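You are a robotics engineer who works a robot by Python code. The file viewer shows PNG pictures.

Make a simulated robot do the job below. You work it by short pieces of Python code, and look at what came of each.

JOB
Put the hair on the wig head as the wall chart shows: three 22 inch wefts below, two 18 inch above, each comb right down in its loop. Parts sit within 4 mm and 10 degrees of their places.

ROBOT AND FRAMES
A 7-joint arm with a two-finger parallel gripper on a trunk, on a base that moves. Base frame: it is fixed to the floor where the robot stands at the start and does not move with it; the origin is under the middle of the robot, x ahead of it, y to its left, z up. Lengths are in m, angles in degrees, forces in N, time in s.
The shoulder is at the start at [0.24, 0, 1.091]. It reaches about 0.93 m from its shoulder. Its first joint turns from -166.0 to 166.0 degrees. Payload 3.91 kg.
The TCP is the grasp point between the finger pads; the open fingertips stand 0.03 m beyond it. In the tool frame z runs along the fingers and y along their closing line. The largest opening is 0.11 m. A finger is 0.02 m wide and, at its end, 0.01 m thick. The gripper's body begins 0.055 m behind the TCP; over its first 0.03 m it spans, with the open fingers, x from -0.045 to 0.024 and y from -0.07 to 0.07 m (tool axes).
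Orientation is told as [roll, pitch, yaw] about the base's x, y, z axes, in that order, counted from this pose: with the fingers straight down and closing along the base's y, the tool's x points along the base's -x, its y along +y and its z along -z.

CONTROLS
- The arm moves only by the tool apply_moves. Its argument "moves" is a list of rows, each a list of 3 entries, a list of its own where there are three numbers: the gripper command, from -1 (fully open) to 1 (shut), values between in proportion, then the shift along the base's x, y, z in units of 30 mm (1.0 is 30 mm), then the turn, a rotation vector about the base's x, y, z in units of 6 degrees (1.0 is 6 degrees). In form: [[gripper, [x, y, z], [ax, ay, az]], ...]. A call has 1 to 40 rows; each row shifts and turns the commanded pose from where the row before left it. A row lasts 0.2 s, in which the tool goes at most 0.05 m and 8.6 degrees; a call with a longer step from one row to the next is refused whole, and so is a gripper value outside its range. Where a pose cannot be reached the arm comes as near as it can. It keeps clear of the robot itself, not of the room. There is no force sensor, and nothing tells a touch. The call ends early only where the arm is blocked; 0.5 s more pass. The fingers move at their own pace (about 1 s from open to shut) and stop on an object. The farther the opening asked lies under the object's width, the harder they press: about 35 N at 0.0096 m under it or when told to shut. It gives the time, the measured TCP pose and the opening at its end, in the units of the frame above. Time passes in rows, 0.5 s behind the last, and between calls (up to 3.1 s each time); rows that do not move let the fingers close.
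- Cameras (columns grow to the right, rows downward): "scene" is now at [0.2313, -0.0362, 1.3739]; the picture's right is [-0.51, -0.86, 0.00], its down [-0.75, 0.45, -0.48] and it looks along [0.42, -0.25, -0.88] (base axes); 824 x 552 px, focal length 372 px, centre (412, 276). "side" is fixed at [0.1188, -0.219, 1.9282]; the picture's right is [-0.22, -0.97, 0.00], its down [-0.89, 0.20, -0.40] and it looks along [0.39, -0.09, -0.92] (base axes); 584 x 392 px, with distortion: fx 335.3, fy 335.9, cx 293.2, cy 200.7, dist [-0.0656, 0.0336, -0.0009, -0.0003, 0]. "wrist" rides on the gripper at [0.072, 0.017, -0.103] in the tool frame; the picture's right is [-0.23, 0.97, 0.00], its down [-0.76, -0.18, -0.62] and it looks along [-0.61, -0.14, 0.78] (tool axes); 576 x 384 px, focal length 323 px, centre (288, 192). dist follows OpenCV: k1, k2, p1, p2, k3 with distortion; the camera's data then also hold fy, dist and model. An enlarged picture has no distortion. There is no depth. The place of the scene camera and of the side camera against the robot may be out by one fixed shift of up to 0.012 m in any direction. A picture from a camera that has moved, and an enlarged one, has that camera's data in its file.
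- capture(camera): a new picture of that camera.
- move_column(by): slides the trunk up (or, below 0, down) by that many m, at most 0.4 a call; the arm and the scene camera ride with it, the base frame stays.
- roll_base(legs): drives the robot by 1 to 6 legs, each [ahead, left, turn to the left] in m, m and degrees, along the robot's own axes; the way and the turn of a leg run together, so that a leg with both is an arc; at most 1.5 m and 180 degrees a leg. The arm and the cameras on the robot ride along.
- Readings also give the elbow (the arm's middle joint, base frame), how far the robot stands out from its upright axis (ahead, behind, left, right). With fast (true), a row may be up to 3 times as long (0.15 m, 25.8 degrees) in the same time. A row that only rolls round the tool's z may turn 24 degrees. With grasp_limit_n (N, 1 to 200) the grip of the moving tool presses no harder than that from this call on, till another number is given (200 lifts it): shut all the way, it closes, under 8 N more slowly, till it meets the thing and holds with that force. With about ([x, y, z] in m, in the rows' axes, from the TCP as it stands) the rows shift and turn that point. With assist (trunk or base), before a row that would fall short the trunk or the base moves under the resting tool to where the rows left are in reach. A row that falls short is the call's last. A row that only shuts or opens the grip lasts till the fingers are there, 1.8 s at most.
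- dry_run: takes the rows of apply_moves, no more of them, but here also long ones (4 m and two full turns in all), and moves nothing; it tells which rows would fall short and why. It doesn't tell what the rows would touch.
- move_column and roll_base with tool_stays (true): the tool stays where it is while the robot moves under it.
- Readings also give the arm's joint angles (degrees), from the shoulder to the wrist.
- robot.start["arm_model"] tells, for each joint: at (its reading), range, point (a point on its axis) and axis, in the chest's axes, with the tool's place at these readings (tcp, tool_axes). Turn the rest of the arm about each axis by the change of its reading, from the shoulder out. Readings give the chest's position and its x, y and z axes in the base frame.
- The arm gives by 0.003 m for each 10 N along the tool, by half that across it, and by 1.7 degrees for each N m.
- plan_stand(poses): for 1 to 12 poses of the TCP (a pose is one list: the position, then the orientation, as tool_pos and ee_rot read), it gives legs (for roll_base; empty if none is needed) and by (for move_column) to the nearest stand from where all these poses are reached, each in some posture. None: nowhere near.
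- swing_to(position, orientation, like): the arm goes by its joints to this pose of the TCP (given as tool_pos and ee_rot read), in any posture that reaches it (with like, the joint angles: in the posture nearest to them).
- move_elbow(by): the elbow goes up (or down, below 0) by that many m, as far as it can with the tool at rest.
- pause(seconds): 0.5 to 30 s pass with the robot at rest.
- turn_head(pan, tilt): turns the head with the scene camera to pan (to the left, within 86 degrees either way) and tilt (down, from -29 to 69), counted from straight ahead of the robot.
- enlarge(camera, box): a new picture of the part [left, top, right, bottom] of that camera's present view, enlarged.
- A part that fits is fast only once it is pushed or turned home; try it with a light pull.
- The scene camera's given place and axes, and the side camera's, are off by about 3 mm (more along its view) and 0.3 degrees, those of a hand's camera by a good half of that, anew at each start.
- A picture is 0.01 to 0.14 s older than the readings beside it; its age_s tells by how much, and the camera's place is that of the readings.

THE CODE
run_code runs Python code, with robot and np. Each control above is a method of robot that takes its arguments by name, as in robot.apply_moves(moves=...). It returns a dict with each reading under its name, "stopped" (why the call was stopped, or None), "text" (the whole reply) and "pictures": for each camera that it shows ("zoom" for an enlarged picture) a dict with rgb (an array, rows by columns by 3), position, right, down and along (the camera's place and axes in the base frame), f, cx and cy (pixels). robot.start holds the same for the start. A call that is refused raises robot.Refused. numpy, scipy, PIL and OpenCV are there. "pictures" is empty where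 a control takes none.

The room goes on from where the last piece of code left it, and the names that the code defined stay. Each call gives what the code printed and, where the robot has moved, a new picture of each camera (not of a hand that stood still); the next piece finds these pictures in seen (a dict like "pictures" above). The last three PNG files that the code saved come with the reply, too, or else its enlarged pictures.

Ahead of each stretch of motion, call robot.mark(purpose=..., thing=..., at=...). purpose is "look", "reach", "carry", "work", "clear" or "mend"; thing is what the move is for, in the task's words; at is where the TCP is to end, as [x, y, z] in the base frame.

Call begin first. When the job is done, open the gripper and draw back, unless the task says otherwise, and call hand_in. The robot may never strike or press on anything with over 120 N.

Request:
begin()

```text
The code runs in /workdir/runs/start0.
clock: 0.0
tool_pos: [0.3331, -0.2917, 1.1818]
ee_rot: [0.1, 0.0, 0.0]
opening: 0.11
joint angles: [-3.4, 120.5, 53.7, 119.1, 45.1, 101.4, 49.4]
elbow: [0.542, -0.008, 1.2934]
trunk travel left (down, up): [-0.606, 0.076]
robot x, y, heading: [-0.0017, 0.0005, 0.1]
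stands out: [0.62, 0.34, 0.34, 0.361]
chest position: [0.1406, 0.0001, 1.092]
chest axes: [[1.0, 0.0, 0.0], [0.0, 1.0, 0.0], [0.0, 0.0, 1.0]]
head pan, tilt: [-30.6, 61.1]
at 0 s; pictures: scene, wrist, side
```

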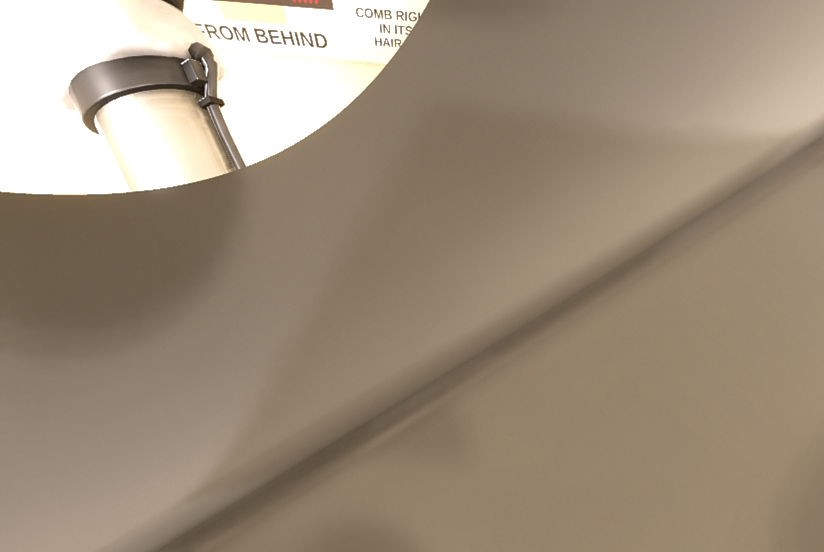

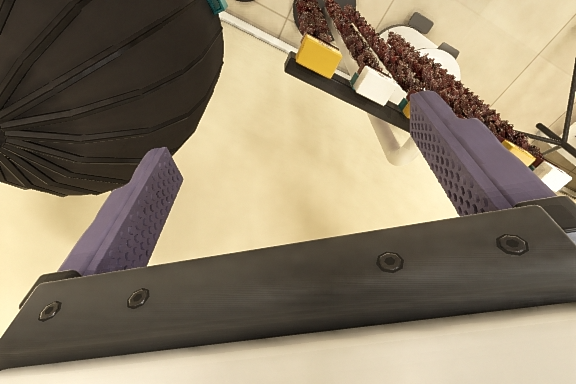

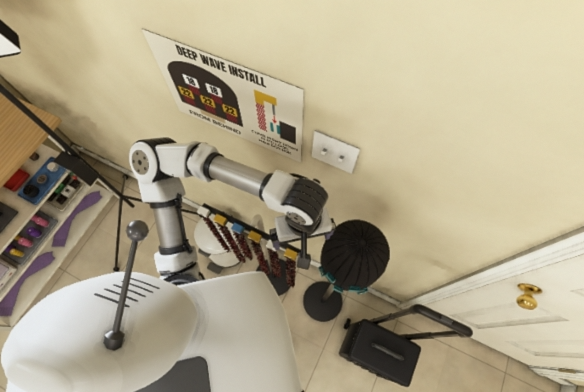

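```python
import numpy as np, json
from PIL import Image
print({k:(v if k not in('pictures',) else list(v.keys())) for k,v in robot.start.items()})
def sv(p,name): Image.fromarray(p['rgb']).save(name)
r=robot.enlarge(camera='side',box=[135,20,315,170]); sv(r['pictures']['zoom'],'a.png'); print({k:v for k,v in r['pictures']['zoom'].items() if k!='rgb'}, r['pictures']['zoom']['rgb'].shape)
r=robot.enlarge(camera='side',box=[180,190,320,300]); sv(r['pictures']['zoom'],'b.png')
r=robot.enlarge(camera='side',box=[290,210,410,320]); sv(r['pictures']['zoom'],'c.png')
```

```text
{'stopped': None, 'text': 'clock: 0.0\ntool_pos: [0.3331, -0.2917, 1.1818]\nee_rot: [0.1, 0.0, 0.0]\nopening: 0.11\njoint angles: [-3.4, 120.5, 53.7, 119.1, 45.1, 101.4, 49.4]\nelbow: [0.542, -0.008, 1.2934]\ntrunk travel left (down, up): [-0.606, 0.076]\nrobot x, y, heading: [-0.0017, 0.0005, 0.1]\nstands out: [0.62, 0.34, 0.34, 0.361]\nchest position: [0.1406, 0.0001, 1.092]\nchest axes: [[1.0, 0.0, 0.0], [0.0, 1.0, 0.0], [0.0, 0.0, 1.0]]\nhead pan, tilt: [-30.6, 61.1]', 'clock': 0.0, 'tool_pos': [0.3331, -0.2917, 1.1818], 'ee_rot': [0.1, 0.0, 0.0], 'opening': 0.11, 'joint angles': [-3.4, 120.5, 53.7, 119.1, 45.1, 101.4, 49.4], 'elbow': [0.542, -0.008, 1.2934], 'trunk travel left (down, up)': [-0.606, 0.076], 'robot x, y, heading': [-0.0017, 0.0005, 0.1], 'stands out': [0.62, 0.34, 0.34, 0.361], 'chest position': [0.1406, 0.0001, 1.092], 'chest axes': [[1.0, 0.0, 0.0], [0.0, 1.0, 0.0], [0.0, 0.0, 1.0]], 'head pan, tilt': [-30.6, 61.1], 'pictures': ['scene', 'wrist', 'side'], 'arm_model': {'at': [-3.42, 120.47, 53.73, 119.13, 45.13, 101.44, 49.38], 'range': [[-164.0, 164.0], [-66.0, 124.0], [-147.0, 147.0], [2.0, 147.0], [-164.0, 164.0], [-115.0, 115.0], [-172.0, 172.0]], 'point': [[0.1, 0.0, 0.1], [0.1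, 0.0, 0.0], [0.1929, 0.0056, 0.0548], [0.4009, -0.0105, 0.2005], [0.3495, -0.1087, 0.2478], [0.1932, -0.2908, 0.2964], [0.1932, -0.2908, 0.2264]], 'axis': [[0.0, 0.0, -1.0], [0.0596, -0.9982, 0.0], [0.8604, 0.0514, 0.5071], [0.4434, -0.5661, -0.6949], [-0.6384, -0.7437, 0.1985], [0.7587, -0.6514, -0.0003], [-0.0004, 0.0001, -1.0]], 'slides': [False, False, False, False, False, False, False], 'tcp': [0.1932, -0.2908, 0.0914], 'tool_axes': [[-1.0, 0.0005, 0.0004], [0.0005, 1.0, 0.0001], [-0.0004, 0.0001, -1.0]]}}
{'position': array([ 0.1188, -0.219 ,  1.9282]), 'right': array([-0.223 , -0.9748,  0.    ]), 'down': array([-0.8939,  0.2045, -0.399 ]), 'along': array([ 0.3889, -0.089 , -0.917 ]), 'f': 852.1, 'cx': 469.7, 'cy': 469.2, 'age_s': 0.092} (391, 584, 3)
at 0 s; pictures: a.png, b.png, c.png
```

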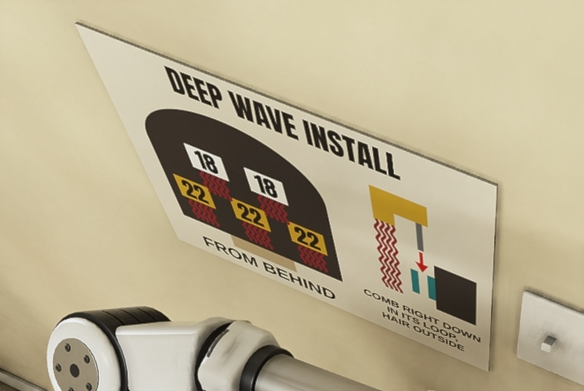

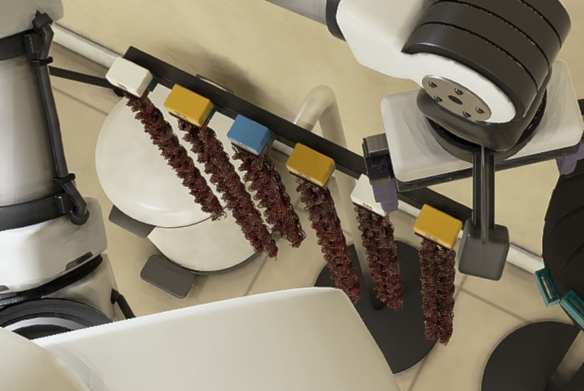

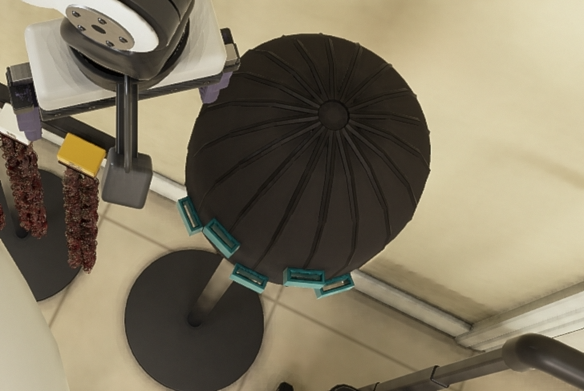

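```python
def zoom(cam,box,name=None):
    r=robot.enlarge(camera=cam,box=[int(b) for b in box]); p=r['pictures']['zoom']
    if name: sv(p,name)
    return p
S0={}
S0['rackL']=zoom('side',[195,195,265,245],'a.png')
S0['rackR']=zoom('side',[245,220,315,270],'b.png')
S0['loops']=zoom('side',[310,255,380,305],'c.png')
for k,p in S0.items(): print(k,p['f'],p['cx'],p['cy'],p['rgb'].shape)
for k,p in robot.start['pictures'].items(): print(k,{a:b for a,b in p.items() if a!='rgb'})
```

```text
rackL 2612.8 787.0 44.4 (391, 584, 3)
rackR 2612.8 394.9 -150.3 (391, 584, 3)
loops 2577.8 -110.1 -417.8 (391, 584, 3)
scene {'position': array([ 0.2313, -0.0362,  1.3739]), 'right': array([-0.5087, -0.8609,  0.    ]), 'down': array([-0.7536,  0.4453, -0.4835]), 'along': array([ 0.4163, -0.246 , -0.8753]), 'f': 371.9, 'cx': 412.0, 'cy': 276.0, 'age_s': 0.045}
wrist {'position': array([ 0.2619, -0.274 ,  1.2864]), 'right': array([ 2.292e-01,  9.734e-01, -2.000e-04]), 'down': array([ 0.7614, -0.1791,  0.623 ]), 'along': array([ 0.6064, -0.1429, -0.7822]), 'f': 323.2, 'cx': 288.0, 'cy': 192.0, 'age_s': 0.039}
side {'position': array([ 0.1188, -0.219 ,  1.9282]), 'right': array([-0.223 , -0.9748,  0.    ]), 'down': array([-0.8939,  0.2045, -0.399 ]), 'along': array([ 0.3889, -0.089 , -0.917 ]), 'f': 335.3, 'cx': 293.2, 'cy': 200.7, 'fy': 335.9, 'dist': array([-0.0656,  0.0336, -0.0009, -0.0003,  0.    ]), 'model': 'radial', 'age_s': 0.092}
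at 0 s; pictures: a.png, b.png, c.png
```

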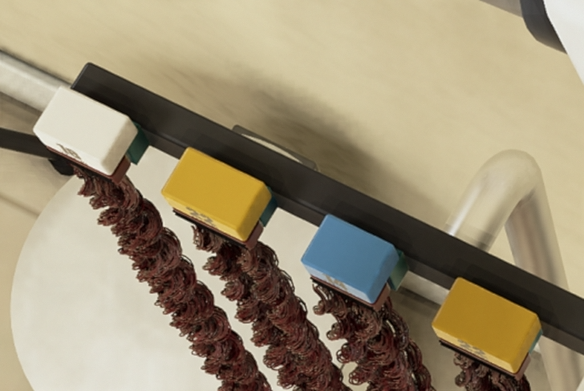

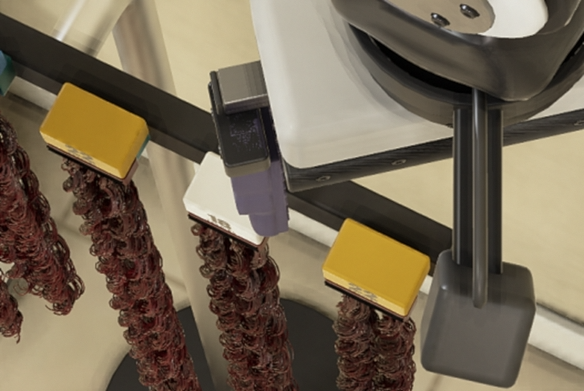

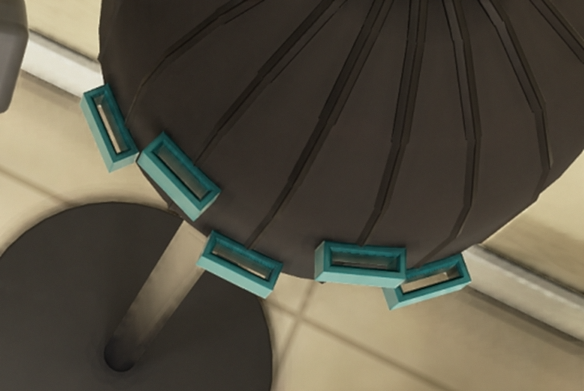

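```python
S0['w1']=zoom('wrist',[270,0,450,130],'a.png')
S0['w2']=zoom('wrist',[440,90,576,210],'b.png')
S0['w3']=zoom('wrist',[0,0,300,200],'c.png')
```

```text
at 0 s; pictures: a.png, b.png, c.png
```

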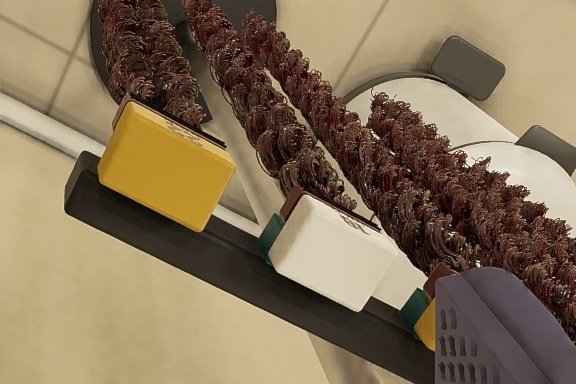

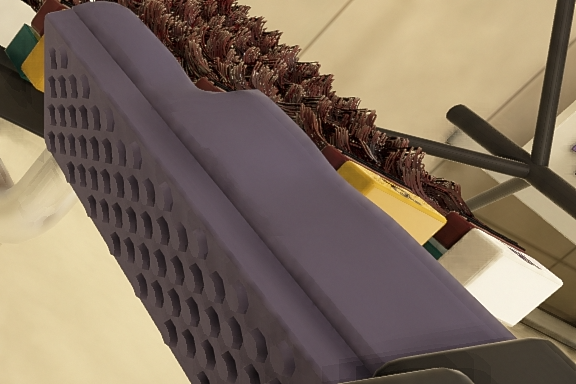

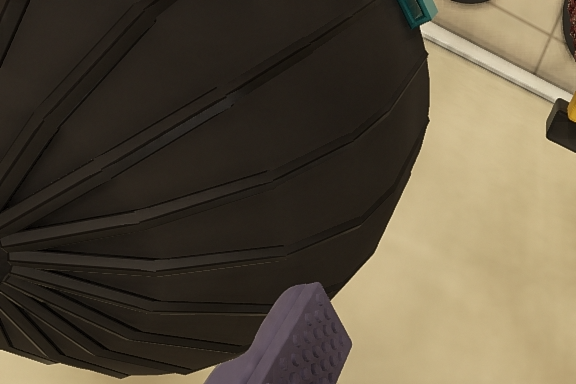

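```python
robot.mark(purpose='look',thing='wefts and wig head',at=[0.3331,-0.2917,1.1818])
r=robot.turn_head(pan=-50,tilt=35)
print(r['text'])
```

```text
clock: 1.3
tool_pos: [0.3331, -0.2917, 1.1818]
ee_rot: [0.1, 0.0, 0.0]
opening: 0.11
joint angles: [-3.4, 120.5, 53.7, 119.1, 45.1, 101.4, 49.4]
elbow: [0.542, -0.008, 1.2934]
trunk travel left (down, up): [-0.606, 0.076]
robot x, y, heading: [-0.0017, 0.0005, 0.1]
stands out: [0.62, 0.34, 0.34, 0.361]
chest position: [0.1406, 0.0001, 1.092]
chest axes: [[1.0, 0.0, 0.0], [0.0, 1.0, 0.0], [0.0, 0.0, 1.0]]
head pan, tilt: [-50.0, 35.1]
at 1 s; pictures: scene, wrist, side
```

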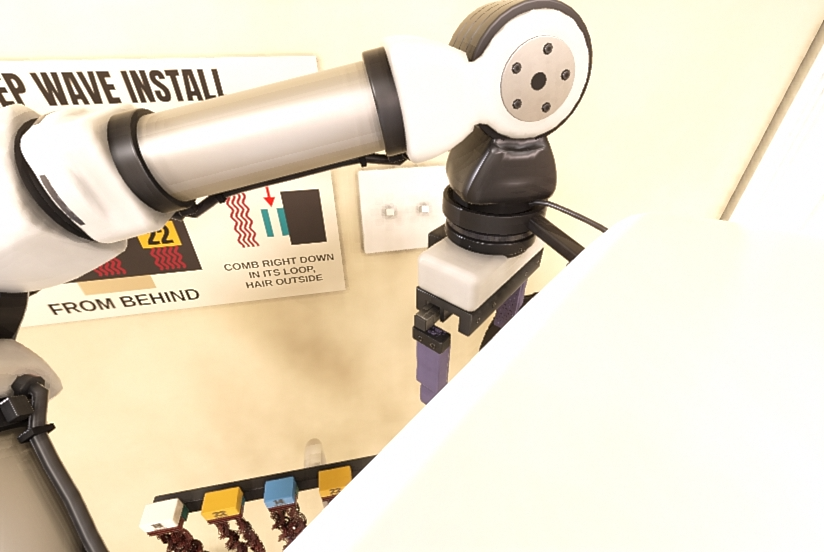

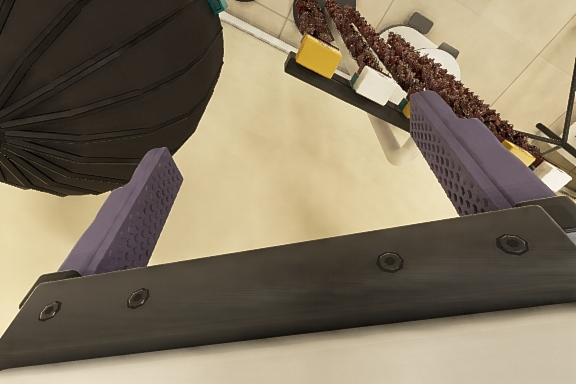

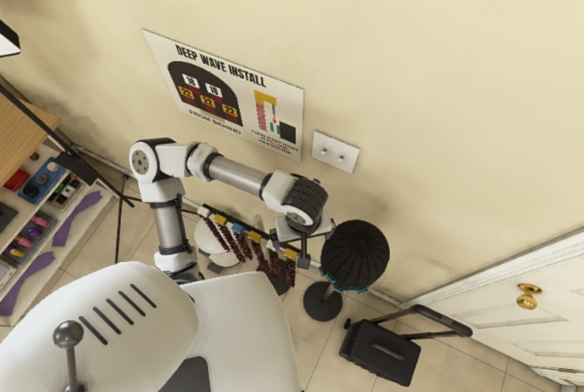

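```python
print({a:b for a,b in seen['scene'].items() if a!='rgb'})
S1={}
S1['r1']=zoom('scene',[130,460,268,552],'a.png')
S1['r2']=zoom('scene',[245,440,383,532],'b.png')
S1['ch']=zoom('scene',[200,160,380,300],'c.png')
for k,p in S1.items(): print(k,p['f'],p['cx'],p['cy'],p['rgb'].shape)
```

```text
{'position': array([ 0.2329, -0.0749,  1.413 ]), 'right': array([-0.7657, -0.6432,  0.    ]), 'down': array([-0.3694,  0.4398, -0.8186]), 'along': array([ 0.5265, -0.6268, -0.5744]), 'f': 371.9, 'cx': 412.0, 'cy': 276.0, 'age_s': 0.048}
r1 2220.9 1683.8 -1096.0 (552, 824, 3)
r2 2220.9 997.2 -977.9 (552, 824, 3)
ch 1466.5 893.0 457.4 (552, 824, 3)
at 1 s; pictures: a.png, b.png, c.png
```

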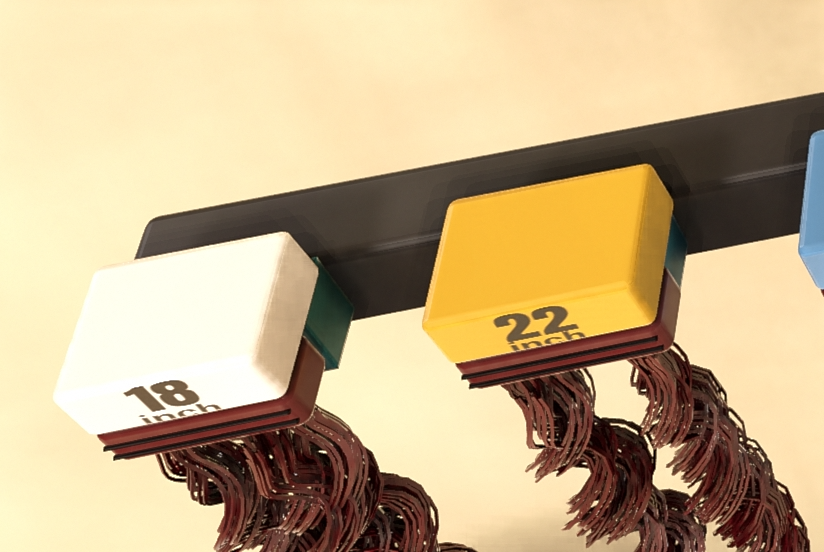

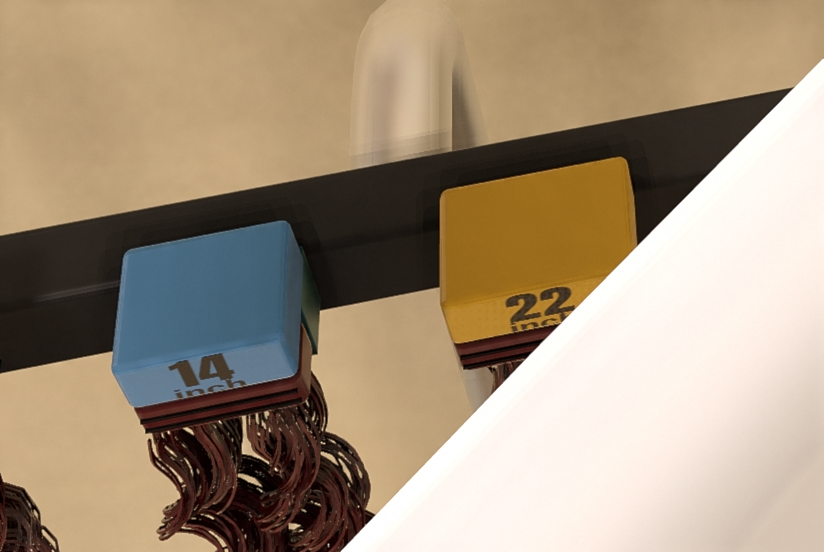

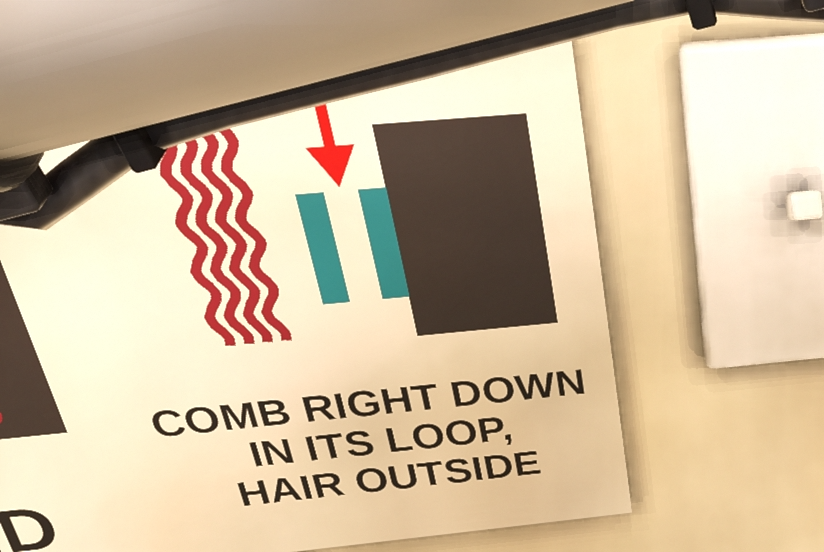

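```python
import cv2
from scipy.optimize import least_squares
from scipy.spatial.transform import Rotation as Rot
np.set_printoptions(precision=4,suppress=True,linewidth=150)
def ray(p,u,v):
    if 'dist' in p and p.get('dist') is not None:
        K=np.array([[p['f'],0,p['cx']],[0,p['fy'],p['cy']],[0,0,1.]])
        x,y=cv2.undistortPoints(np.array([[[u,v]]],float),K,np.array(p['dist']))[0,0]
    else:
        x=(u-p['cx'])/p['f']; y=(v-p['cy'])/p['f']
    d=np.array(p['along'])+x*np.array(p['right'])+y*np.array(p['down'])
    return np.array(p['position'],float),d/np.linalg.norm(d)
def proj(p,X):
    X=np.atleast_2d(X)-np.array(p['position'])
    z=X@np.array(p['along']); x=X@np.array(p['right'])/z; y=X@np.array(p['down'])/z
    if p.get('dist') is not None:
        k1,k2,p1,p2,k3=p['dist']; r2=x*x+y*y; s=1+k1*r2+k2*r2*r2+k3*r2**3
        x,y=x*s+2*p1*x*y+p2*(r2+2*x*x), y*s+p1*(r2+2*y*y)+2*p2*x*y
    return np.c_[p['cx']+p['f']*x,p['cy']+p.get('fy',p['f'])*y]
def tri(obs):
    A=np.zeros((3,3));b=np.zeros(3);R=[]
    for p,u,v in obs:
        o,d=ray(p,u,v);M=np.eye(3)-np.outer(d,d);A+=M;b+=M@o;R.append((o,M))
    X=np.linalg.solve(A,b)
    return X,[round(float(np.linalg.norm(M@(X-o)))*1000,1) for o,M in R]
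def onz(p,u,v,z):
    o,d=ray(p,u,v); return o+d*(z-o[2])/d[2]
L=S0['rackL'];Rr=S0['rackR']
for n,a,b in [('W0 BL',(98,267),(62,85)),('W0 BR',(288,231),(135,124)),('W0 FL',(54,397),(34,130)),('W1 BL',(450,200),(190,147)),('W1 BR',(650,163),(267,185)),('W1 FL',(423,325),(162,192)),('W1 FR',(627,287),(239,234))]:
    print(n,*tri([(S1['r1'],*a),(L,*b)]))
for n,a,b in [('W2 BL',(124,250),(327,214)),('W2 BR',(290,220),(397,248)),('W2 FL',(112,375),(302,259)),('W3 BL',(441,190),(459,277)),('W3 BR',(627,156),(538,316)),('W3 FL',(442,312),(433,325))]:
    print(n,*tri([(S1['r2'],*a),(L,*b)]))
w=S0['w1']
for n,a,b in [('W5 BL',(203,233),(347,217)),('W5 BR',(97,180),(431,257)),('W5 FL',(236,166),(323,268)),('W5 FR',(131,108),(406,308)),('W4 BL',(360,313),(209,151)),('W4 FL',(396,250),(184,201))]:
    print(n,*tri([(w,*a),(Rr,*b)]))
```

```text
W0 BL [ 0.5566 -0.0348  1.0021] [1.1, 1.1]
W0 BR [ 0.532  -0.0599  1.0085] [0.3, 0.3]
W0 FL [ 0.5404 -0.0224  1.0022] [1.2, 1.2]
W1 BL [ 0.519  -0.0793  1.005 ] [0.7, 0.7]
W1 BR [ 0.497  -0.1053  1.0062] [0.3, 0.3]
W1 FL [ 0.5034 -0.0667  1.0043] [1.0, 1.0]
W1 FR [ 0.4791 -0.0924  1.009 ] [0.0, 0.0]
W2 BL [ 0.4793 -0.126   1.0082] [0.8, 0.8]
W2 BR [ 0.4612 -0.1487  1.007 ] [0.1, 0.1]
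W2 FL [ 0.466  -0.1136  1.0022] [0.9, 0.9]
W3 BL [ 0.4445 -0.1693  1.0078] [0.3, 0.3]
W3 BR [ 0.4228 -0.195   1.0088] [0.3, 0.3]
W3 FL [ 0.4293 -0.1566  1.0045] [0.5, 0.5]
W5 BL [ 0.3809 -0.2594  0.9692] [1.9, 1.9]
W5 BR [ 0.3849 -0.2944  0.8685] [1.2, 1.2]
W5 FL [ 0.3605 -0.2465  0.9775] [2.6, 2.6]
W5 FR [ 0.3375 -0.274   0.9792] [3.5, 3.5]
W4 BL [ 0.4116 -0.2139  0.9889] [1.9, 1.9]
W4 FL [ 0.395  -0.2011  0.9859] [2.4, 2.4]
at 1 s; pictures: none, as the robot has not moved
```

```python
S1['head']=zoom('side',[305,212,405,300],'a.png')
S1['wl']=zoom('wrist',[170,0,266,64],'b.png')
S1['wt']=zoom('wrist',[0,100,96,164],'c.png')
for k in ['head','wl','wt']: p=S1[k]; print(k,p['f'],p['cx'],p['cy'],p['rgb'].shape,p['position'])
```

```text
head 1471.2 17.5 -49.5 (391, 584, 3) [ 0.1188 -0.219   1.9282]
wl 1939.2 708.0 1152.0 (384, 576, 3) [ 0.2619 -0.274   1.2864]
wt 1939.2 1728.0 552.0 (384, 576, 3) [ 0.2619 -0.274   1.2864]
at 1 s; pictures: a.png, b.png, c.png
```

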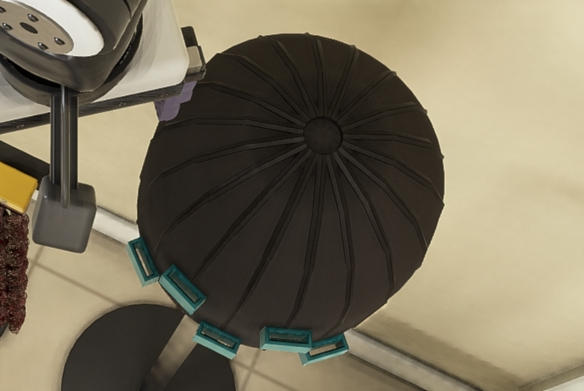

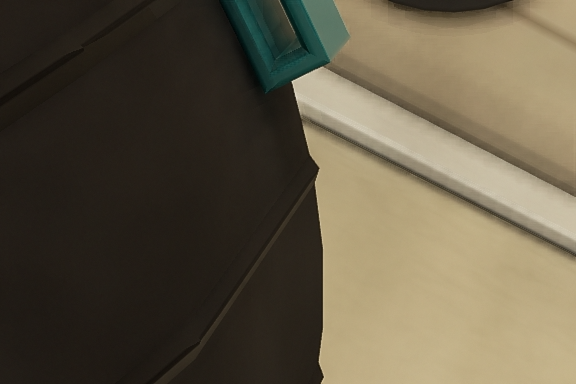

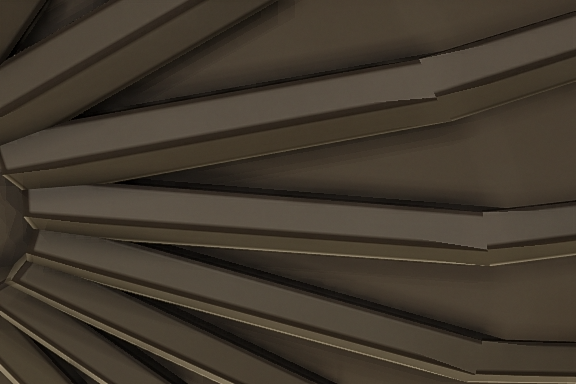

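```python
H=S1['head']
print('top',tri([(H,323,134),(S1['wt'],-90,215)]))
Lp=S0['loops']
print('L1 inner corner',tri([(Lp,105,83),(S1['wl'],267,94)]))
print('L1 outer corner',tri([(Lp,82,92),(S1['wl'],331,62)]))
print('base disc',onz(S0['loops'],119,355,0.02))
for z in (0.98,1.0,1.02,1.05):
    print(z,[onz(Lp,u,v,z)[:2].round(4).tolist() for u,v in [(110,122),(180,167),(242,258),(363,257),(428,274)]])
# silhouettes
for z in (1.0,1.03):
  print([onz(H,u,v,z)[:2].round(3).tolist() for u,v in [(137,200),(444,175),(290,33),(290,350)]])
```

```text
top (array([ 0.3038, -0.4336,  1.1479]), [1.5, 1.5])
L1 inner corner (array([ 0.2951, -0.3361,  1.0294]), [1.7, 1.7])
L1 outer corner (array([ 0.2928, -0.3265,  1.0354]), [1.7, 1.7])
base disc [ 0.3049 -0.4295  0.02  ]
0.98 [[0.2919, -0.3416], [0.2703, -0.3623], [0.234, -0.3754], [0.2246, -0.418], [0.2137, -0.439]]
1.0 [[0.2883, -0.3391], [0.2671, -0.3593], [0.2315, -0.3721], [0.2224, -0.4138], [0.2117, -0.4344]]
1.02 [[0.2846, -0.3365], [0.2639, -0.3563], [0.2291, -0.3688], [0.2201, -0.4096], [0.2097, -0.4297]]
1.05 [[0.2791, -0.3326], [0.2591, -0.3518], [0.2255, -0.3639], [0.2168, -0.4033], [0.2067, -0.4228]]
[[0.325, -0.345], [0.297, -0.542], [0.413, -0.474], [0.214, -0.413]]
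[[0.319, -0.341], [0.291, -0.532], [0.403, -0.466], [0.211, -0.406]]
at 1 s; pictures: none, as the robot has not moved
```

```python
S1['la']=zoom('side',[316,260,356,287],'a.png')
S1['lb']=zoom('side',[330,275,375,305],'b.png')
for k in ['la','lb']: p=S1[k]; print(k,p['f'],p['cx'],p['cy'],p['rgb'].shape,p['position'])
def crop(p,box,s,name,grid=10,gamma=1.0):
    im=p['rgb'][box[1]:box[3],box[0]:box[2]]
    im=cv2.resize(im,None,fx=s,fy=s,interpolation=cv2.INTER_CUBIC)
    if gamma!=1: im=(255*(im/255.)**gamma).astype(np.uint8)
    im=np.ascontiguousarray(im)
    if grid:
        for x in range((box[0]//grid+1)*grid,box[2],grid):
            X=int((x-box[0]+.5)*s); cv2.line(im,(X,0),(X,6),(255,0,0),1); 
            if x%(2*grid)==0: cv2.putText(im,str(x),(X-12,18),0,0.4,(255,0,0),1)
        for y in range((box[1]//grid+1)*grid,box[3],grid):
            Y=int((y-box[1]+.5)*s); cv2.line(im,(0,Y),(6,Y),(255,0,0),1)
            if y%(2*grid)==0: cv2.putText(im,str(y),(8,Y+4),0,0.4,(255,0,0),1)
    Image.fromarray(im).save(name)
```

```text
la 4794.2 -323.9 -848.9 (391, 584, 3) [ 0.1188 -0.219   1.9282]
lb 4274.8 -470.3 -950.5 (391, 584, 3) [ 0.1188 -0.219   1.9282]
at 1 s; pictures: a.png, b.png
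```

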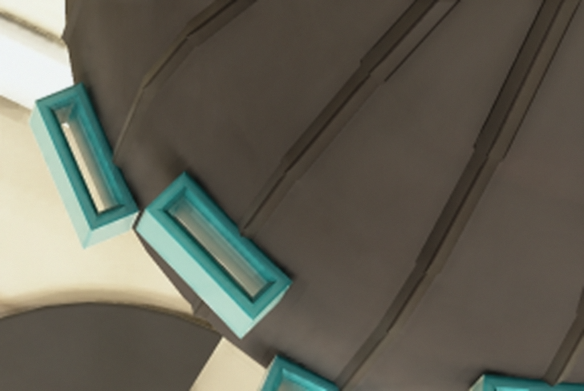

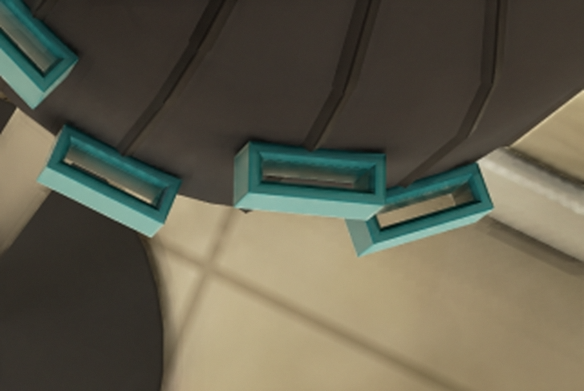

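```python
la,lb=S1['la'],S1['lb']
# corners: (s: -1 left(as seen from outside, i.e. lower azimuth) / +1 right, r: -1 inner / +1 outer)
obsL={'L1':(la,{(-1,-1):(82,83),(-1,1):(35,101),(1,1):(93,230),(1,-1):(139,211)}),
'U1':(la,{(-1,-1):(185,171),(-1,1):(147,207),(1,1):(253,318),(1,-1):(292,281)}),
'L2':(lb,{(-1,-1):(66,124),(-1,1):(49,165),(1,1):(164,221),(1,-1):(181,178)}),
'U2':(lb,{(-1,-1):(248,141),(-1,1):(246,190),(1,1):(384,203),(1,-1):(386,154)}),
'L3':(lb,{(1,-1):(478,162),(1,1):(494,207),(-1,1):(372,243)})}
def nt(az):
    a=np.radians(az); return np.array([np.cos(a),np.sin(a),0]),np.array([-np.sin(a),np.cos(a),0])
def model(x,zl=1.032):
    x0,y0,rl,ru,zu,a0,dl,du,W,D=x
    out={}
    for n,az,r,z in [('L1',a0-dl,rl,zl),('L2',a0,rl,zl),('L3',a0+dl,rl,zl),('U1',a0-du,ru,zu),('U2',a0+du,ru,zu)]:
        N,T=nt(az); out[n]=(np.array([x0,y0,z])+r*N,az)
    return out
def res(x):
    m=model(x);e=[]
    for n,(p,cs) in obsL.items():
        c,az=m[n];N,T=nt(az)
        for (s,r),uv in cs.items(): e+=list(proj(p,c+s*T*x[8]/2+r*N*x[9]/2)[0]-uv)
    return np.array(e)
f=least_squares(res,[.304,-.432,.097,.096,1.07,140,38,19,.03,.01],x_scale=[.01]*5+[5]*3+[.01]*2)
print(f.x,np.std(f.fun)); print(np.sqrt(np.diag(np.linalg.inv(f.jac.T@f.jac))))
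for n,v in model(f.x).items(): print(n,v)
for n,(p,cs) in obsL.items():
    z=model(f.x)[n][0][2]; print(n,{k:onz(p,*uv,z)[:2].round(4).tolist() for k,uv in cs.items()})
```

```text
[  0.2967  -0.4235   0.0895   0.0895   1.0893 140.8443  41.5634  20.7522   0.026    0.0094] 0.8190550701370627
[0.0003 0.0003 0.0003 0.0004 0.0014 0.0565 0.1636 0.1257 0.0001 0.0001]
L1 (array([ 0.2823, -0.3352,  1.032 ]), np.float64(99.28089368013013))
L2 (array([ 0.2273, -0.367 ,  1.032 ]), np.float64(140.8442785081167))
L3 (array([ 0.2073, -0.4273,  1.032 ]), np.float64(182.40766333610327))
U1 (array([ 0.2518, -0.3461,  1.0893]), np.float64(120.09209001916292))
U2 (array([ 0.2118, -0.3953,  1.0893]), np.float64(161.59646699707048))
L1 {(-1, -1): [0.2957, -0.3377], (-1, 1): [0.2943, -0.3283], (1, 1): [0.2687, -0.3327], (1, -1): [0.2701, -0.342]}
U1 {(-1, -1): [0.2654, -0.3437], (-1, 1): [0.2608, -0.3356], (1, 1): [0.2383, -0.3485], (1, -1): [0.2429, -0.3568]}
L2 {(-1, -1): [0.2388, -0.3599], (-1, 1): [0.2316, -0.3542], (1, 1): [0.2156, -0.3741], (1, -1): [0.2231, -0.3799]}
U2 {(-1, -1): [0.2202, -0.3841], (-1, 1): [0.2115, -0.3811], (1, 1): [0.2032, -0.4062], (1, -1): [0.2119, -0.4093]}
L3 {(1, -1): [0.2126, -0.4403], (1, 1): [0.2032, -0.4407], (-1, 1): [0.2019, -0.4142]}
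at 1 s; pictures: none, as the robot has not moved
```

```python
R0=np.diag([-1.,1,-1])
def Rof(rpy): return Rot.from_euler('xyz',rpy,degrees=True).as_matrix()@R0
def rpyof(R): return Rot.from_matrix(R@R0).as_euler('xyz',degrees=True)
AM=robot.start['arm_model']
def fk(q,full=False):
    R=np.eye(3);t=np.zeros(3);pts=[];axs=[]
    for i in range(7):
        a=np.array(AM['axis'][i]);a=a/np.linalg.norm(a);p=np.array(AM['point'][i])
        pts.append(R@p+t);axs.append(R@a)
        Ri=Rot.from_rotvec(a*np.radians(q[i]-AM['at'][i])).as_matrix()
        t=t+R@(p-Ri@p);R=R@Ri
    P=R@np.array(AM['tcp'])+t;Rt=R@np.array(AM['tool_axes']).T
    return (P,Rt,pts,axs) if full else (P,Rt)
M=model(f.x)
Z=np.array([0,0,1.])
rackaz=140.2
tabs={'W0':(0.537,-0.041),'W1':(0.499,-0.086),'W3':(0.425,-0.176),'W4':(0.388,-0.221),'W5':(0.351,-0.265)}
def poses(tau,inside=True):
    out={}
    for n,xy in tabs.items():
        N,T=nt(rackaz); c=np.array([*xy,0.998]); out[n]=(c+0.02*(N*np.sin(np.radians(tau))+Z*np.cos(np.radians(tau))),[0,tau,rackaz] if inside else [0,-tau,rackaz-180])
    for n,(c,az) in M.items():
        N,T=nt(az); c=c+0.008*N+0.01*Z; out[n]=(c+0.02*(N*np.sin(np.radians(tau))+Z*np.cos(np.radians(tau))),[0,tau,az] if inside else [0,-tau,az-180])
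    return out
for inside in (True,False):
    P=poses(30,inside)
    r=robot.plan_stand(poses=[[*map(float,p),*map(float,o)] for p,o in P.values()])
    print(inside,r['text'])
    for n,(p,o) in P.items():
        rv=Rot.from_matrix(Rof(o)@Rof([0.1,0,0]).T).as_rotvec(degrees=True)
        d=p+[0,0,0.03]-np.array([0.3331,-0.2917,1.1818])
        try: print(n,robot.dry_run(moves=[[-1,(d/0.03).tolist(),(rv/6).tolist()]])['text'])
        except Exception as e: print(n,e)
```

```text
True legs: [[-0.15, 0.075, 0.0]]
by: 0.0
W0 would fall short: row 1 (row 1: joint 4 at its end (1 is at the shoulder); short by 0.121 m and 49.0 degrees; the last pose is in reach with the trunk moved by -0.05 m; with assist the robot looks for a place from which the rows are in reach)
W1 would fall short: row 1 (row 1: joint 4 at its end (1 is at the shoulder); short by 0.117 m and 56.0 degrees; the last pose is in reach with the trunk moved by -0.1 m; with assist the robot looks for a place from which the rows are in reach)
W3 would fall short: row 1 (row 1: joint 4 at its end (1 is at the shoulder); short by 0.079 m and 55.0 degrees; the last pose is in reach with the trunk moved by -0.1 m; with assist the robot looks for a place from which the rows are in reach)
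W4 would fall short: row 1 (row 1: joint 4 at its end (1 is at the shoulder); short by 0.059 m and 50.0 degrees; the last pose is in reach with the trunk moved by -0.1 m; with assist the robot looks for a place from which the rows are in reach)
W5 would fall short: row 1 (row 1: joint 4 at its end (1 is at the shoulder); short by 0.042 m and 41.0 degrees; the last pose is in reach with the trunk moved by -0.25 m; with assist the robot looks for a place from which the rows are in reach)
L1 would fall short: row 1 (row 1: the arm would meet the robot's body; short by 0.012 m and 12.0 degrees; the last pose is in reach with the trunk moved by -0.2 m; with assist the robot looks for a place from which the rows are in reach)
L2 would fall short: row 1 (row 1: the arm would meet the robot's body; short by 0.077 m and 67.0 degrees; another posture of the arm reaches the last pose; with assist the robot looks for a place from which the rows are in reach)
L3 would fall short: row 1 (row 1: joint 2, 6, 7 at its end (1 is at the shoulder); short by 0.04 m and 32.0 degrees; another posture of the arm reaches the last pose; with assist the robot looks for a place from which the rows are in reach)
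U1 would fall short: row 1 (row 1: the arm would meet the robot's body; short by 0.042 m and 50.0 degrees; the last pose is in reach with the trunk moved by -0.15 m; with assist the robot looks for a place from which the rows are in reach)
U2 every row is in reach
False legs: [[-0.15, 0.0, 0.0]]
by: 0.0
W0 would fall short: row 1 (row 1: joint 4 at its end (1 is at the shoulder); short by 0.132 m and 18.0 degrees; the last pose is in reach with the trunk moved by -0.05 m; with assist the robot looks for a place from which the rows are in reach)
W1 would fall short: row 1 (row 1: joint 4 at its end (1 is at the shoulder); short by 0.112 m and 18.0 degrees; the last pose is in reach with the trunk moved by -0.1 m; with assist the robot looks for a place from which the rows are in reach)
W3 would fall short: row 1 (row 1: joint 4 at its end (1 is at the shoulder); short by 0.068 m and 16.0 degrees; the last pose is in reach with the trunk moved by -0.1 m; with assist the robot looks for a place from which the rows are in reach)
W4 would fall short: row 1 (row 1: joint 4 at its end (1 is at the shoulder); short by 0.046 m and 14.0 degrees; the last pose is in reach with the trunk moved by -0.1 m; with assist the robot looks for a place from which the rows are in reach)
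W5 would fall short: row 1 (row 1: joint 4 at its end (1 is at the shoulder); short by 0.027 m and 9.0 degrees; no clear posture reaches the last pose from here; it does with the base 0.071 m ahead and 0.071 to the left; it does with the tool turned by [10.0, 12.0, 0.0] degrees about the base axes; with assist the robot looks for a place from which the rows are in reach)
L1 would fall short: row 1 (row 1: the arm would meet the robot's body; short by 0.043 m and 33.0 degrees; the last pose is in reach with the trunk moved by -0.2 m; with assist the robot looks for a place from which the rows are in reach)
L2 every row is in reach
L3 every row is in reach
U1 would fall short: row 1 (row 1: the arm would meet the robot's body; short by 0.043 m and 27.0 degrees; no clear posture reaches the last pose from here; it does with the base 0.071 m ahead and 0.071 to the left; it does with the tool turned by [13.0, 8.0, 0.0] degrees about the base axes; with assist the robot looks for a place from which the rows are in reach)
U2 every row is in reach
at 1 s; pictures: scene, wrist, side
```

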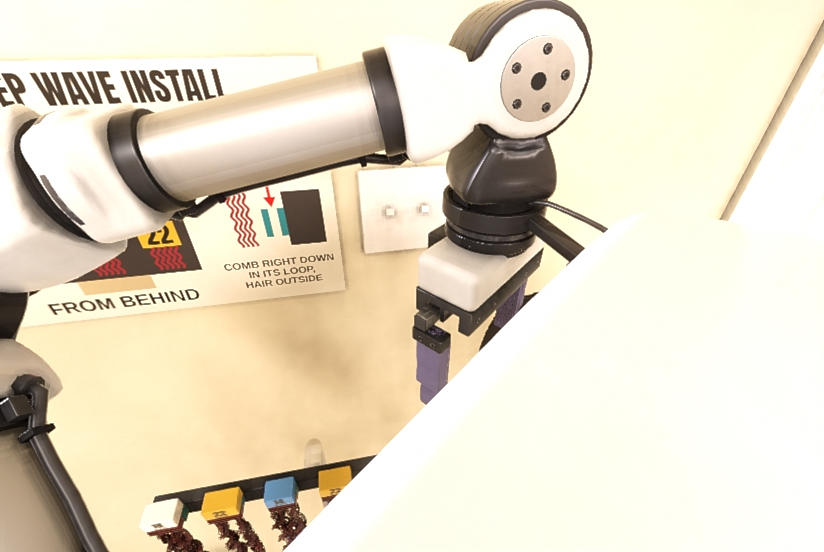

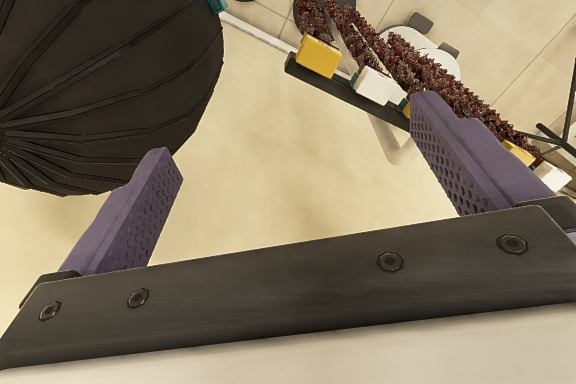

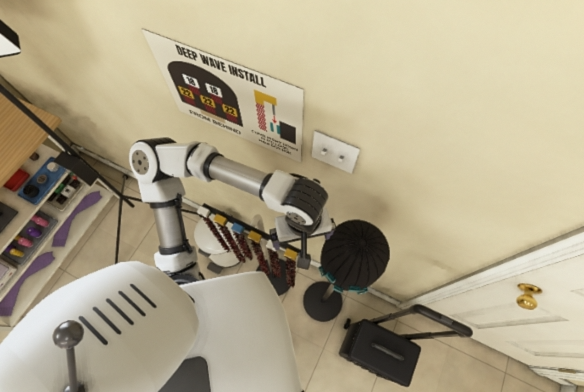

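```python
lo=np.array([r[0] for r in AM['range']]);hi=np.array([r[1] for r in AM['range']])
def ik(P,R,q0,iters=60,null=0.3):
    q=np.array(q0,float)
    for it in range(iters):
        p,Rt,pts,axs=fk(q,True)
        e=np.r_[P-p,0.3*Rot.from_matrix(R@Rt.T).as_rotvec()]
        J=np.array([np.r_[np.cross(a,p-o),0.3*a] for a,o in zip(axs,pts)]).T
        n=np.linalg.norm(e)
        if n>0.05: e=e*0.05/n
        Jp=J.T@np.linalg.inv(J@J.T+1e-5*np.eye(6))
        u=(2*q-lo-hi)/(hi-lo); g=-u**7*null/((hi-lo)/200)
        dq=Jp@e+(np.eye(7)-Jp@J)@np.clip(g,-.1,.1)
        q=np.clip(q+np.degrees(dq),lo,hi)
    p,Rt=fk(q)
    return q,np.linalg.norm(P-p),np.degrees(np.linalg.norm(Rot.from_matrix(R@Rt.T).as_rotvec()))
def tochest(st,p,R):
    x,y,h,z=st; Rz=Rot.from_euler('z',h,degrees=True).as_matrix()
    c=np.array([x,y,z])+Rz@[0.142,0,0]
    return Rz.T@(p-c),Rz.T@R
import time
t0=time.time()
for inside in (True,False):
  P=poses(30,inside)
  for st in [(-0.3,0.1,0,1.092),(-0.3,0.1,-25,1.092),(-0.3,0.2,-30,1.14),(-0.35,0.0,0,1.14),(-0.25,0.25,-40,1.14)]:
    q=np.array(AM['at']);print(inside,st)
    for n in ['W5','W0','L1','L3','U1','U2']:
        p,o=P[n];q,ep,er=ik(*tochest(st,p,Rof(o)),q,iters=50)
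        print('  ',n,q.round(0),round(ep,4),round(er,1),'margin',np.minimum(q-lo,hi-q).min().round(0),'elbow',fk(q,True)[2][3].round(2))
print(time.time()-t0)
```

```text
True (-0.3, 0.1, 0, 1.092)
   W5 [-16.  97.  79. 115. 105.  82. -61.] 0.0 0.0 margin 27.0 elbow [0.45 0.06 0.05]
   W0 [-41.  91.  76.  99.  96.  75. -19.] 0.0 0.0 margin 33.0 elbow [0.39 0.21 0.01]
   L1 [ -9.  94.  71. 109.  91.  79. -21.] 0.0 0.0 margin 30.0 elbow [0.46 0.03 0.03]
   L3 [  29.  109.   89.   87.   98.  106. -115.] 0.0 0.0 margin 9.0 elbow [ 0.38 -0.2   0.12]
   U1 [ -3. 101.  67. 110.  94.  88. -50.] 0.0 0.0 margin 23.0 elbow [ 0.45 -0.02  0.08]
   U2 [ 17. 113.  79.  98.  95. 101. -96.] 0.0 0.0 margin 11.0 elbow [ 0.4  -0.13  0.15]
True (-0.3, 0.1, -25, 1.092)
   W5 [-58.  95.  76. 123. 102.  80. -52.] 0.0 0.0 margin 24.0 elbow [0.32 0.28 0.04]
   W0 [-75.  90.  75.  94.  92.  75.  -5.] 0.0 0.0 margin 34.0 elbow [0.23 0.34 0.01]
   L1 [-51.  93.  69. 118.  84.  78. -14.] 0.0 0.0 margin 29.0 elbow [0.35 0.26 0.03]
   L3 [ -13.  110.   83.  107.   94.  106. -119.] 0.0 0.0 margin 9.0 elbow [0.43 0.04 0.13]
   U1 [-45. 100.  62. 121.  88.  87. -44.] 0.0 0.0 margin 24.0 elbow [0.37 0.23 0.08]
   U2 [-26. 114.  72. 115.  91.  99. -97.] 0.0 0.0 margin 10.0 elbow [0.41 0.11 0.16]
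True (-0.3, 0.2, -30, 1.14)
   W5 [-50.  93.  84. 114. 110.  78. -57.] 0.0 0.0 margin 31.0 elbow [0.36 0.25 0.02]
   W0 [-71.  88.  80.  93.  98.  71. -13.] 0.0 0.0 margin 36.0 elbow [ 0.25  0.33 -0.01]
   L1 [-44.  90.  76. 110.  93.  75. -16.] 0.0 0.0 margin 34.0 elbow [0.38 0.23 0.01]
   L3 [  -6.  108.   94.   92.   99.  100. -116.] 0.0 0.0 margin 15.0 elbow [0.44 0.   0.11]
   U1 [-39.  97.  71. 113.  97.  84. -47.] 0.0 0.0 margin 27.0 elbow [0.4  0.2  0.06]
   U2 [-18. 108.  81. 104. 100.  98. -96.] 0.0 0.0 margin 16.0 elbow [0.43 0.07 0.12]
True (-0.35, 0.0, 0, 1.14)
   W5 [-32.  91.  83. 120. 107.  76. -50.] 0.0 0.0 margin 27.0 elbow [0.42 0.16 0.01]
   W0 [-47.  87.  79.  89.  94.  71.  -2.] 0.0 0.0 margin 37.0 elbow [ 0.37  0.24 -0.01]
   L1 [-27.  90.  75. 116.  88.  74. -10.] 0.0 0.0 margin 31.0 elbow [0.44 0.13 0.01]
   L3 [  10.  109.   89.  107.   98.  100. -118.] 0.0 0.0 margin 15.0 elbow [ 0.43 -0.1   0.12]
   U1 [-22.  96.  68. 121.  93.  82. -42.] 0.0 0.0 margin 26.0 elbow [0.44 0.1  0.05]
   U2 [ -2. 108.  77. 116.  98.  98. -96.] 0.0 0.0 margin 16.0 elbow [ 0.44 -0.02  0.12]
True (-0.25, 0.25, -40, 1.14)
   W5 [-59. 108.  93. 120. 108.  64. 172.] 0.0116 117.5 margin 0.0 elbow [0.31 0.27 0.11]
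   W0 [-82.  96.  87. 101.  96.  65. 172.] 0.0127 165.4 margin 0.0 elbow [0.19 0.35 0.04]
   L1 [-52.  91.  76. 112.  94.  74. -20.] 0.0 0.0 margin 33.0 elbow [0.35 0.26 0.01]
   L3 [ -12.  109.   94.   91.   97.  100. -118.] 0.0 0.0 margin 15.0 elbow [0.44 0.04 0.11]
   U1 [-45.  98.  71. 114.  98.  84. -51.] 0.0 0.0 margin 26.0 elbow [0.37 0.23 0.06]
   U2 [-24. 109.  82. 103. 100.  99. -99.] 0.0 0.0 margin 15.0 elbow [0.42 0.11 0.12]
False (-0.3, 0.1, 0, 1.092)
   W5 [-16.  97.  79. 115. 105.  82. 119.] 0.0 0.0 margin 27.0 elbow [0.45 0.06 0.05]
   W0 [-41.  93.  78.  99.  94.  73. 161.] 0.0 0.0 margin 11.0 elbow [0.39 0.21 0.03]
   L1 [-10.  94.  71. 109.  90.  79. 159.] 0.0 0.0 margin 13.0 elbow [0.46 0.03 0.04]
   L3 [ 29. 109.  89.  87.  98. 106.  65.] 0.0 0.0 margin 9.0 elbow [ 0.38 -0.2   0.12]
   U1 [ -3. 102.  67. 110.  94.  88. 130.] 0.0 0.0 margin 22.0 elbow [ 0.45 -0.01  0.09]
   U2 [ 17. 114.  80.  98.  95. 100.  83.] 0.0 0.0 margin 10.0 elbow [ 0.4  -0.13  0.15]
False (-0.3, 0.1, -25, 1.092)
   W5 [-58.  95.  77. 123. 102.  79. 128.] 0.0 0.0 margin 24.0 elbow [0.32 0.28 0.04]
   W0 [-75.  91.  76.  94.  91.  74. 172.] 0.0 3.1 margin 0.0 elbow [0.23 0.34 0.01]
   L1 [-50.  91.  67. 118.  85.  80. 166.] 0.0 0.0 margin 6.0 elbow [0.35 0.26 0.02]
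   L3 [-13. 111.  83. 107.  94. 106.  61.] 0.0 0.0 margin 9.0 elbow [0.43 0.04 0.13]
   U1 [-45. 100.  62. 121.  88.  87. 136.] 0.0 0.0 margin 24.0 elbow [0.37 0.23 0.08]
   U2 [-26. 114.  72. 115.  91.  99.  83.] 0.0 0.0 margin 10.0 elbow [0.41 0.11 0.16]
False (-0.3, 0.2, -30, 1.14)
   W5 [-50.  94.  85. 114. 109.  76. 123.] 0.0 0.0 margin 30.0 elbow [0.36 0.25 0.03]
   W0 [-71.  91.  83.  93.  95.  67. 167.] 0.0 0.0 margin 5.0 elbow [0.25 0.33 0.01]
   L1 [-45.  91.  76. 110.  92.  73. 164.] 0.0 0.0 margin 8.0 elbow [0.38 0.23 0.02]
   L3 [ -6. 108.  94.  92.  98. 100.  64.] 0.0 0.0 margin 15.0 elbow [0.44 0.   0.11]
   U1 [-39.  98.  71. 113.  97.  83. 133.] 0.0 0.0 margin 26.0 elbow [0.4  0.2  0.06]
   U2 [-18. 108.  81. 104. 100.  98.  84.] 0.0 0.0 margin 16.0 elbow [0.43 0.07 0.12]
False (-0.35, 0.0, 0, 1.14)
   W5 [-33.  93.  84. 120. 107.  74. 130.] 0.0 0.0 margin 27.0 elbow [0.42 0.16 0.02]
   W0 [-47.  89.  82.  89.  92.  68. 172.] 0.0 6.0 margin 0.0 elbow [0.37 0.24 0.  ]
   L1 [-27.  89.  74. 116.  89.  75. 170.] 0.0 0.0 margin 2.0 elbow [0.44 0.13 0.  ]
   L3 [ 10. 109.  89. 107.  98. 100.  62.] 0.0 0.0 margin 15.0 elbow [ 0.43 -0.1   0.12]
   U1 [-22.  97.  69. 121.  93.  82. 138.] 0.0 0.0 margin 26.0 elbow [0.44 0.1  0.05]
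   U2 [ -2. 108.  77. 116.  98.  98.  84.] 0.0 0.0 margin 16.0 elbow [ 0.44 -0.02  0.12]
False (-0.25, 0.25, -40, 1.14)
   W5 [-57.  94.  85. 116. 110.  78. 118.] 0.0 0.0 margin 30.0 elbow [0.32 0.28 0.03]
   W0 [-82.  92.  84.  99.  96.  67. 162.] 0.0 0.0 margin 10.0 elbow [0.18 0.35 0.02]
   L1 [-52.  92.  77. 112.  93.  73. 159.] 0.0 0.0 margin 13.0 elbow [0.35 0.26 0.02]
   L3 [-12. 109.  95.  91.  97. 100.  62.] 0.0 0.0 margin 15.0 elbow [0.44 0.04 0.11]
   U1 [-45.  99.  72. 114.  98.  84. 129.] 0.0 0.0 margin 25.0 elbow [0.37 0.23 0.06]
   U2 [-24. 109.  82. 103.  99.  99.  81.] 0.0 0.0 margin 15.0 elbow [0.42 0.11 0.12]
5.352601051330566
at 1 s; pictures: none, as the robot has not moved
```

```python
for tau in (30,35):
  P=poses(tau,True)
  for st in [(-0.334,0.075,-12,1.092),(-0.37,0.04,-12,1.092),(-0.37,0.04,-12,1.13)]:
    q=np.array(AM['at']);print(tau,st)
    for n in ['W5','W0','L1','L3','U1','U2']:
        p,o=P[n];N,T=nt(o[2]);p=p+0.035*Z+0.03*N
        q,ep,er=ik(*tochest(st,p,Rof(o)),q,iters=50)
        print('  ',n,q.round(0),round(ep,4),round(er,1),'margin',np.minimum(q-lo,hi-q).min().round(0))
```

```text
30 (-0.334, 0.075, -12, 1.092)
   W5 [-43.  97.  72. 121.  98.  83. -52.] 0.0 0.0 margin 26.0
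   W0 [-61.  92.  72.  94.  90.  78.  -6.] 0.0 0.0 margin 32.0
   L1 [-37.  95.  65. 114.  80.  81. -11.] 0.0 0.0 margin 29.0
   L3 [   5.  115.   84.  100.   91.  106. -117.] 0.0 0.0 margin 9.0
   U1 [-31. 102.  59. 117.  84.  89. -43.] 0.0 0.0 margin 22.0
   U2 [-10. 119.  72. 110.  87.  99. -96.] 0.0 0.0 margin 5.0
30 (-0.37, 0.04, -12, 1.092)
   W5 [-48.  96.  72. 118.  97.  81. -44.] 0.0 0.0 margin 28.0
   W0 [-59.  92.  72.  85.  88.  78.   2.] 0.0 0.0 margin 32.0
   L1 [-42.  95.  66. 111.  78.  81.  -4.] 0.0 0.0 margin 29.0
   L3 [  -3.  116.   82.  104.   90.  104. -114.] 0.0 0.0 margin 8.0
   U1 [-38. 101.  59. 116.  83.  88. -36.] 0.0 0.0 margin 23.0
   U2 [-18. 116.  69. 112.  88.  99. -91.] 0.0 0.0 margin 8.0
30 (-0.37, 0.04, -12, 1.13)
   W5 [-48.  93.  76. 120. 101.  79. -45.] 0.0 0.0 margin 27.0
   W0 [-60.  90.  75.  87.  90.  75.   2.] 0.0 0.0 margin 34.0
   L1 [-44.  92.  70. 114.  81.  78.  -4.] 0.0 0.0 margin 32.0
   L3 [  -3.  110.   83.  107.   96.  105. -116.] 0.0 0.0 margin 10.0
   U1 [-39.  99.  62. 120.  86.  85. -37.] 0.0 0.0 margin 25.0
   U2 [-17. 112.  71. 116.  92.  99. -94.] 0.0 0.0 margin 12.0
35 (-0.334, 0.075, -12, 1.092)
   W5 [-45.  95.  72. 125. 103.  81. -54.] 0.0 0.0 margin 22.0
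   W0 [-63.  90.  71.  97.  92.  74.  -7.] 0.0 0.0 margin 34.0
   L1 [-40.  92.  65. 117.  83.  77. -11.] 0.0 0.0 margin 30.0
   L3 [   6.  114.   84.  102.   96.  110. -119.] 0.0 0.0 margin 5.0
   U1 [-33. 100.  58. 121.  88.  86. -44.] 0.0 0.0 margin 24.0
   U2 [-10. 120.  72. 113.  91.  99. -98.] 0.0 0.0 margin 4.0
35 (-0.37, 0.04, -12, 1.092)
   W5 [-50.  94.  72. 122. 102.  79. -46.] 0.0 0.0 margin 25.0
   W0 [-62.  90.  71.  88.  90.  74.   2.] 0.0 0.0 margin 34.0
   L1 [-44.  92.  65. 114.  79.  77.  -3.] 0.0 0.0 margin 32.0
   L3 [  -2.  115.   83.  106.   95.  107. -116.] 0.0 0.0 margin 8.0
   U1 [-39.  99.  58. 120.  86.  85. -37.] 0.0 0.0 margin 25.0
   U2 [-18. 117.  69. 116.  92.  99. -93.] 0.0 0.0 margin 7.0
35 (-0.37, 0.04, -12, 1.13)
   W5 [-51.  92.  77. 124. 106.  76. -47.] 0.0 0.0 margin 23.0
   W0 [-63.  87.  74.  90.  92.  71.   2.] 0.0 0.0 margin 37.0
   L1 [-46.  89.  69. 116.  83.  74.  -3.] 0.0 0.0 margin 31.0
   L3 [  -2.  109.   84.  109.  100.  107. -118.] 0.0 0.0 margin 8.0
   U1 [-41.  96.  62. 123.  90.  82. -38.] 0.0 0.0 margin 24.0
   U2 [-17. 112.  71. 119.  97.  99. -96.] 0.0 0.0 margin 12.0
at 1 s; pictures: none, as the robot has not moved
```

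```python
robot.mark(purpose='reach',thing='22 inch weft (stand back to make room for the arm)',at=[-0.105,-0.315,1.18])
r=robot.roll_base(legs=[[-0.372,0.001,-12]])
print(r['text']); last=r
```

```text
clock: 3.8
tool_pos: [-0.1039, -0.3133, 1.1826]
ee_rot: [0.0, 0.0, -11.8]
opening: 0.11
joint angles: [-3.4, 120.5, 53.7, 119.1, 45.1, 101.5, 49.4]
elbow: [0.1521, -0.0821, 1.2927]
trunk travel left (down, up): [-0.606, 0.076]
robot x, y, heading: [-0.374, 0.0378, -11.9]
stands out: [0.621, 0.34, 0.34, 0.361]
chest position: [-0.2326, 0.0111, 1.0912]
chest axes: [[0.9785, -0.206, -0.0007], [0.206, 0.9785, -0.0001], [0.0007, 0.0, 1.0]]
head pan, tilt: [-50.0, 35.0]
at 4 s; pictures: scene, wrist, side
```

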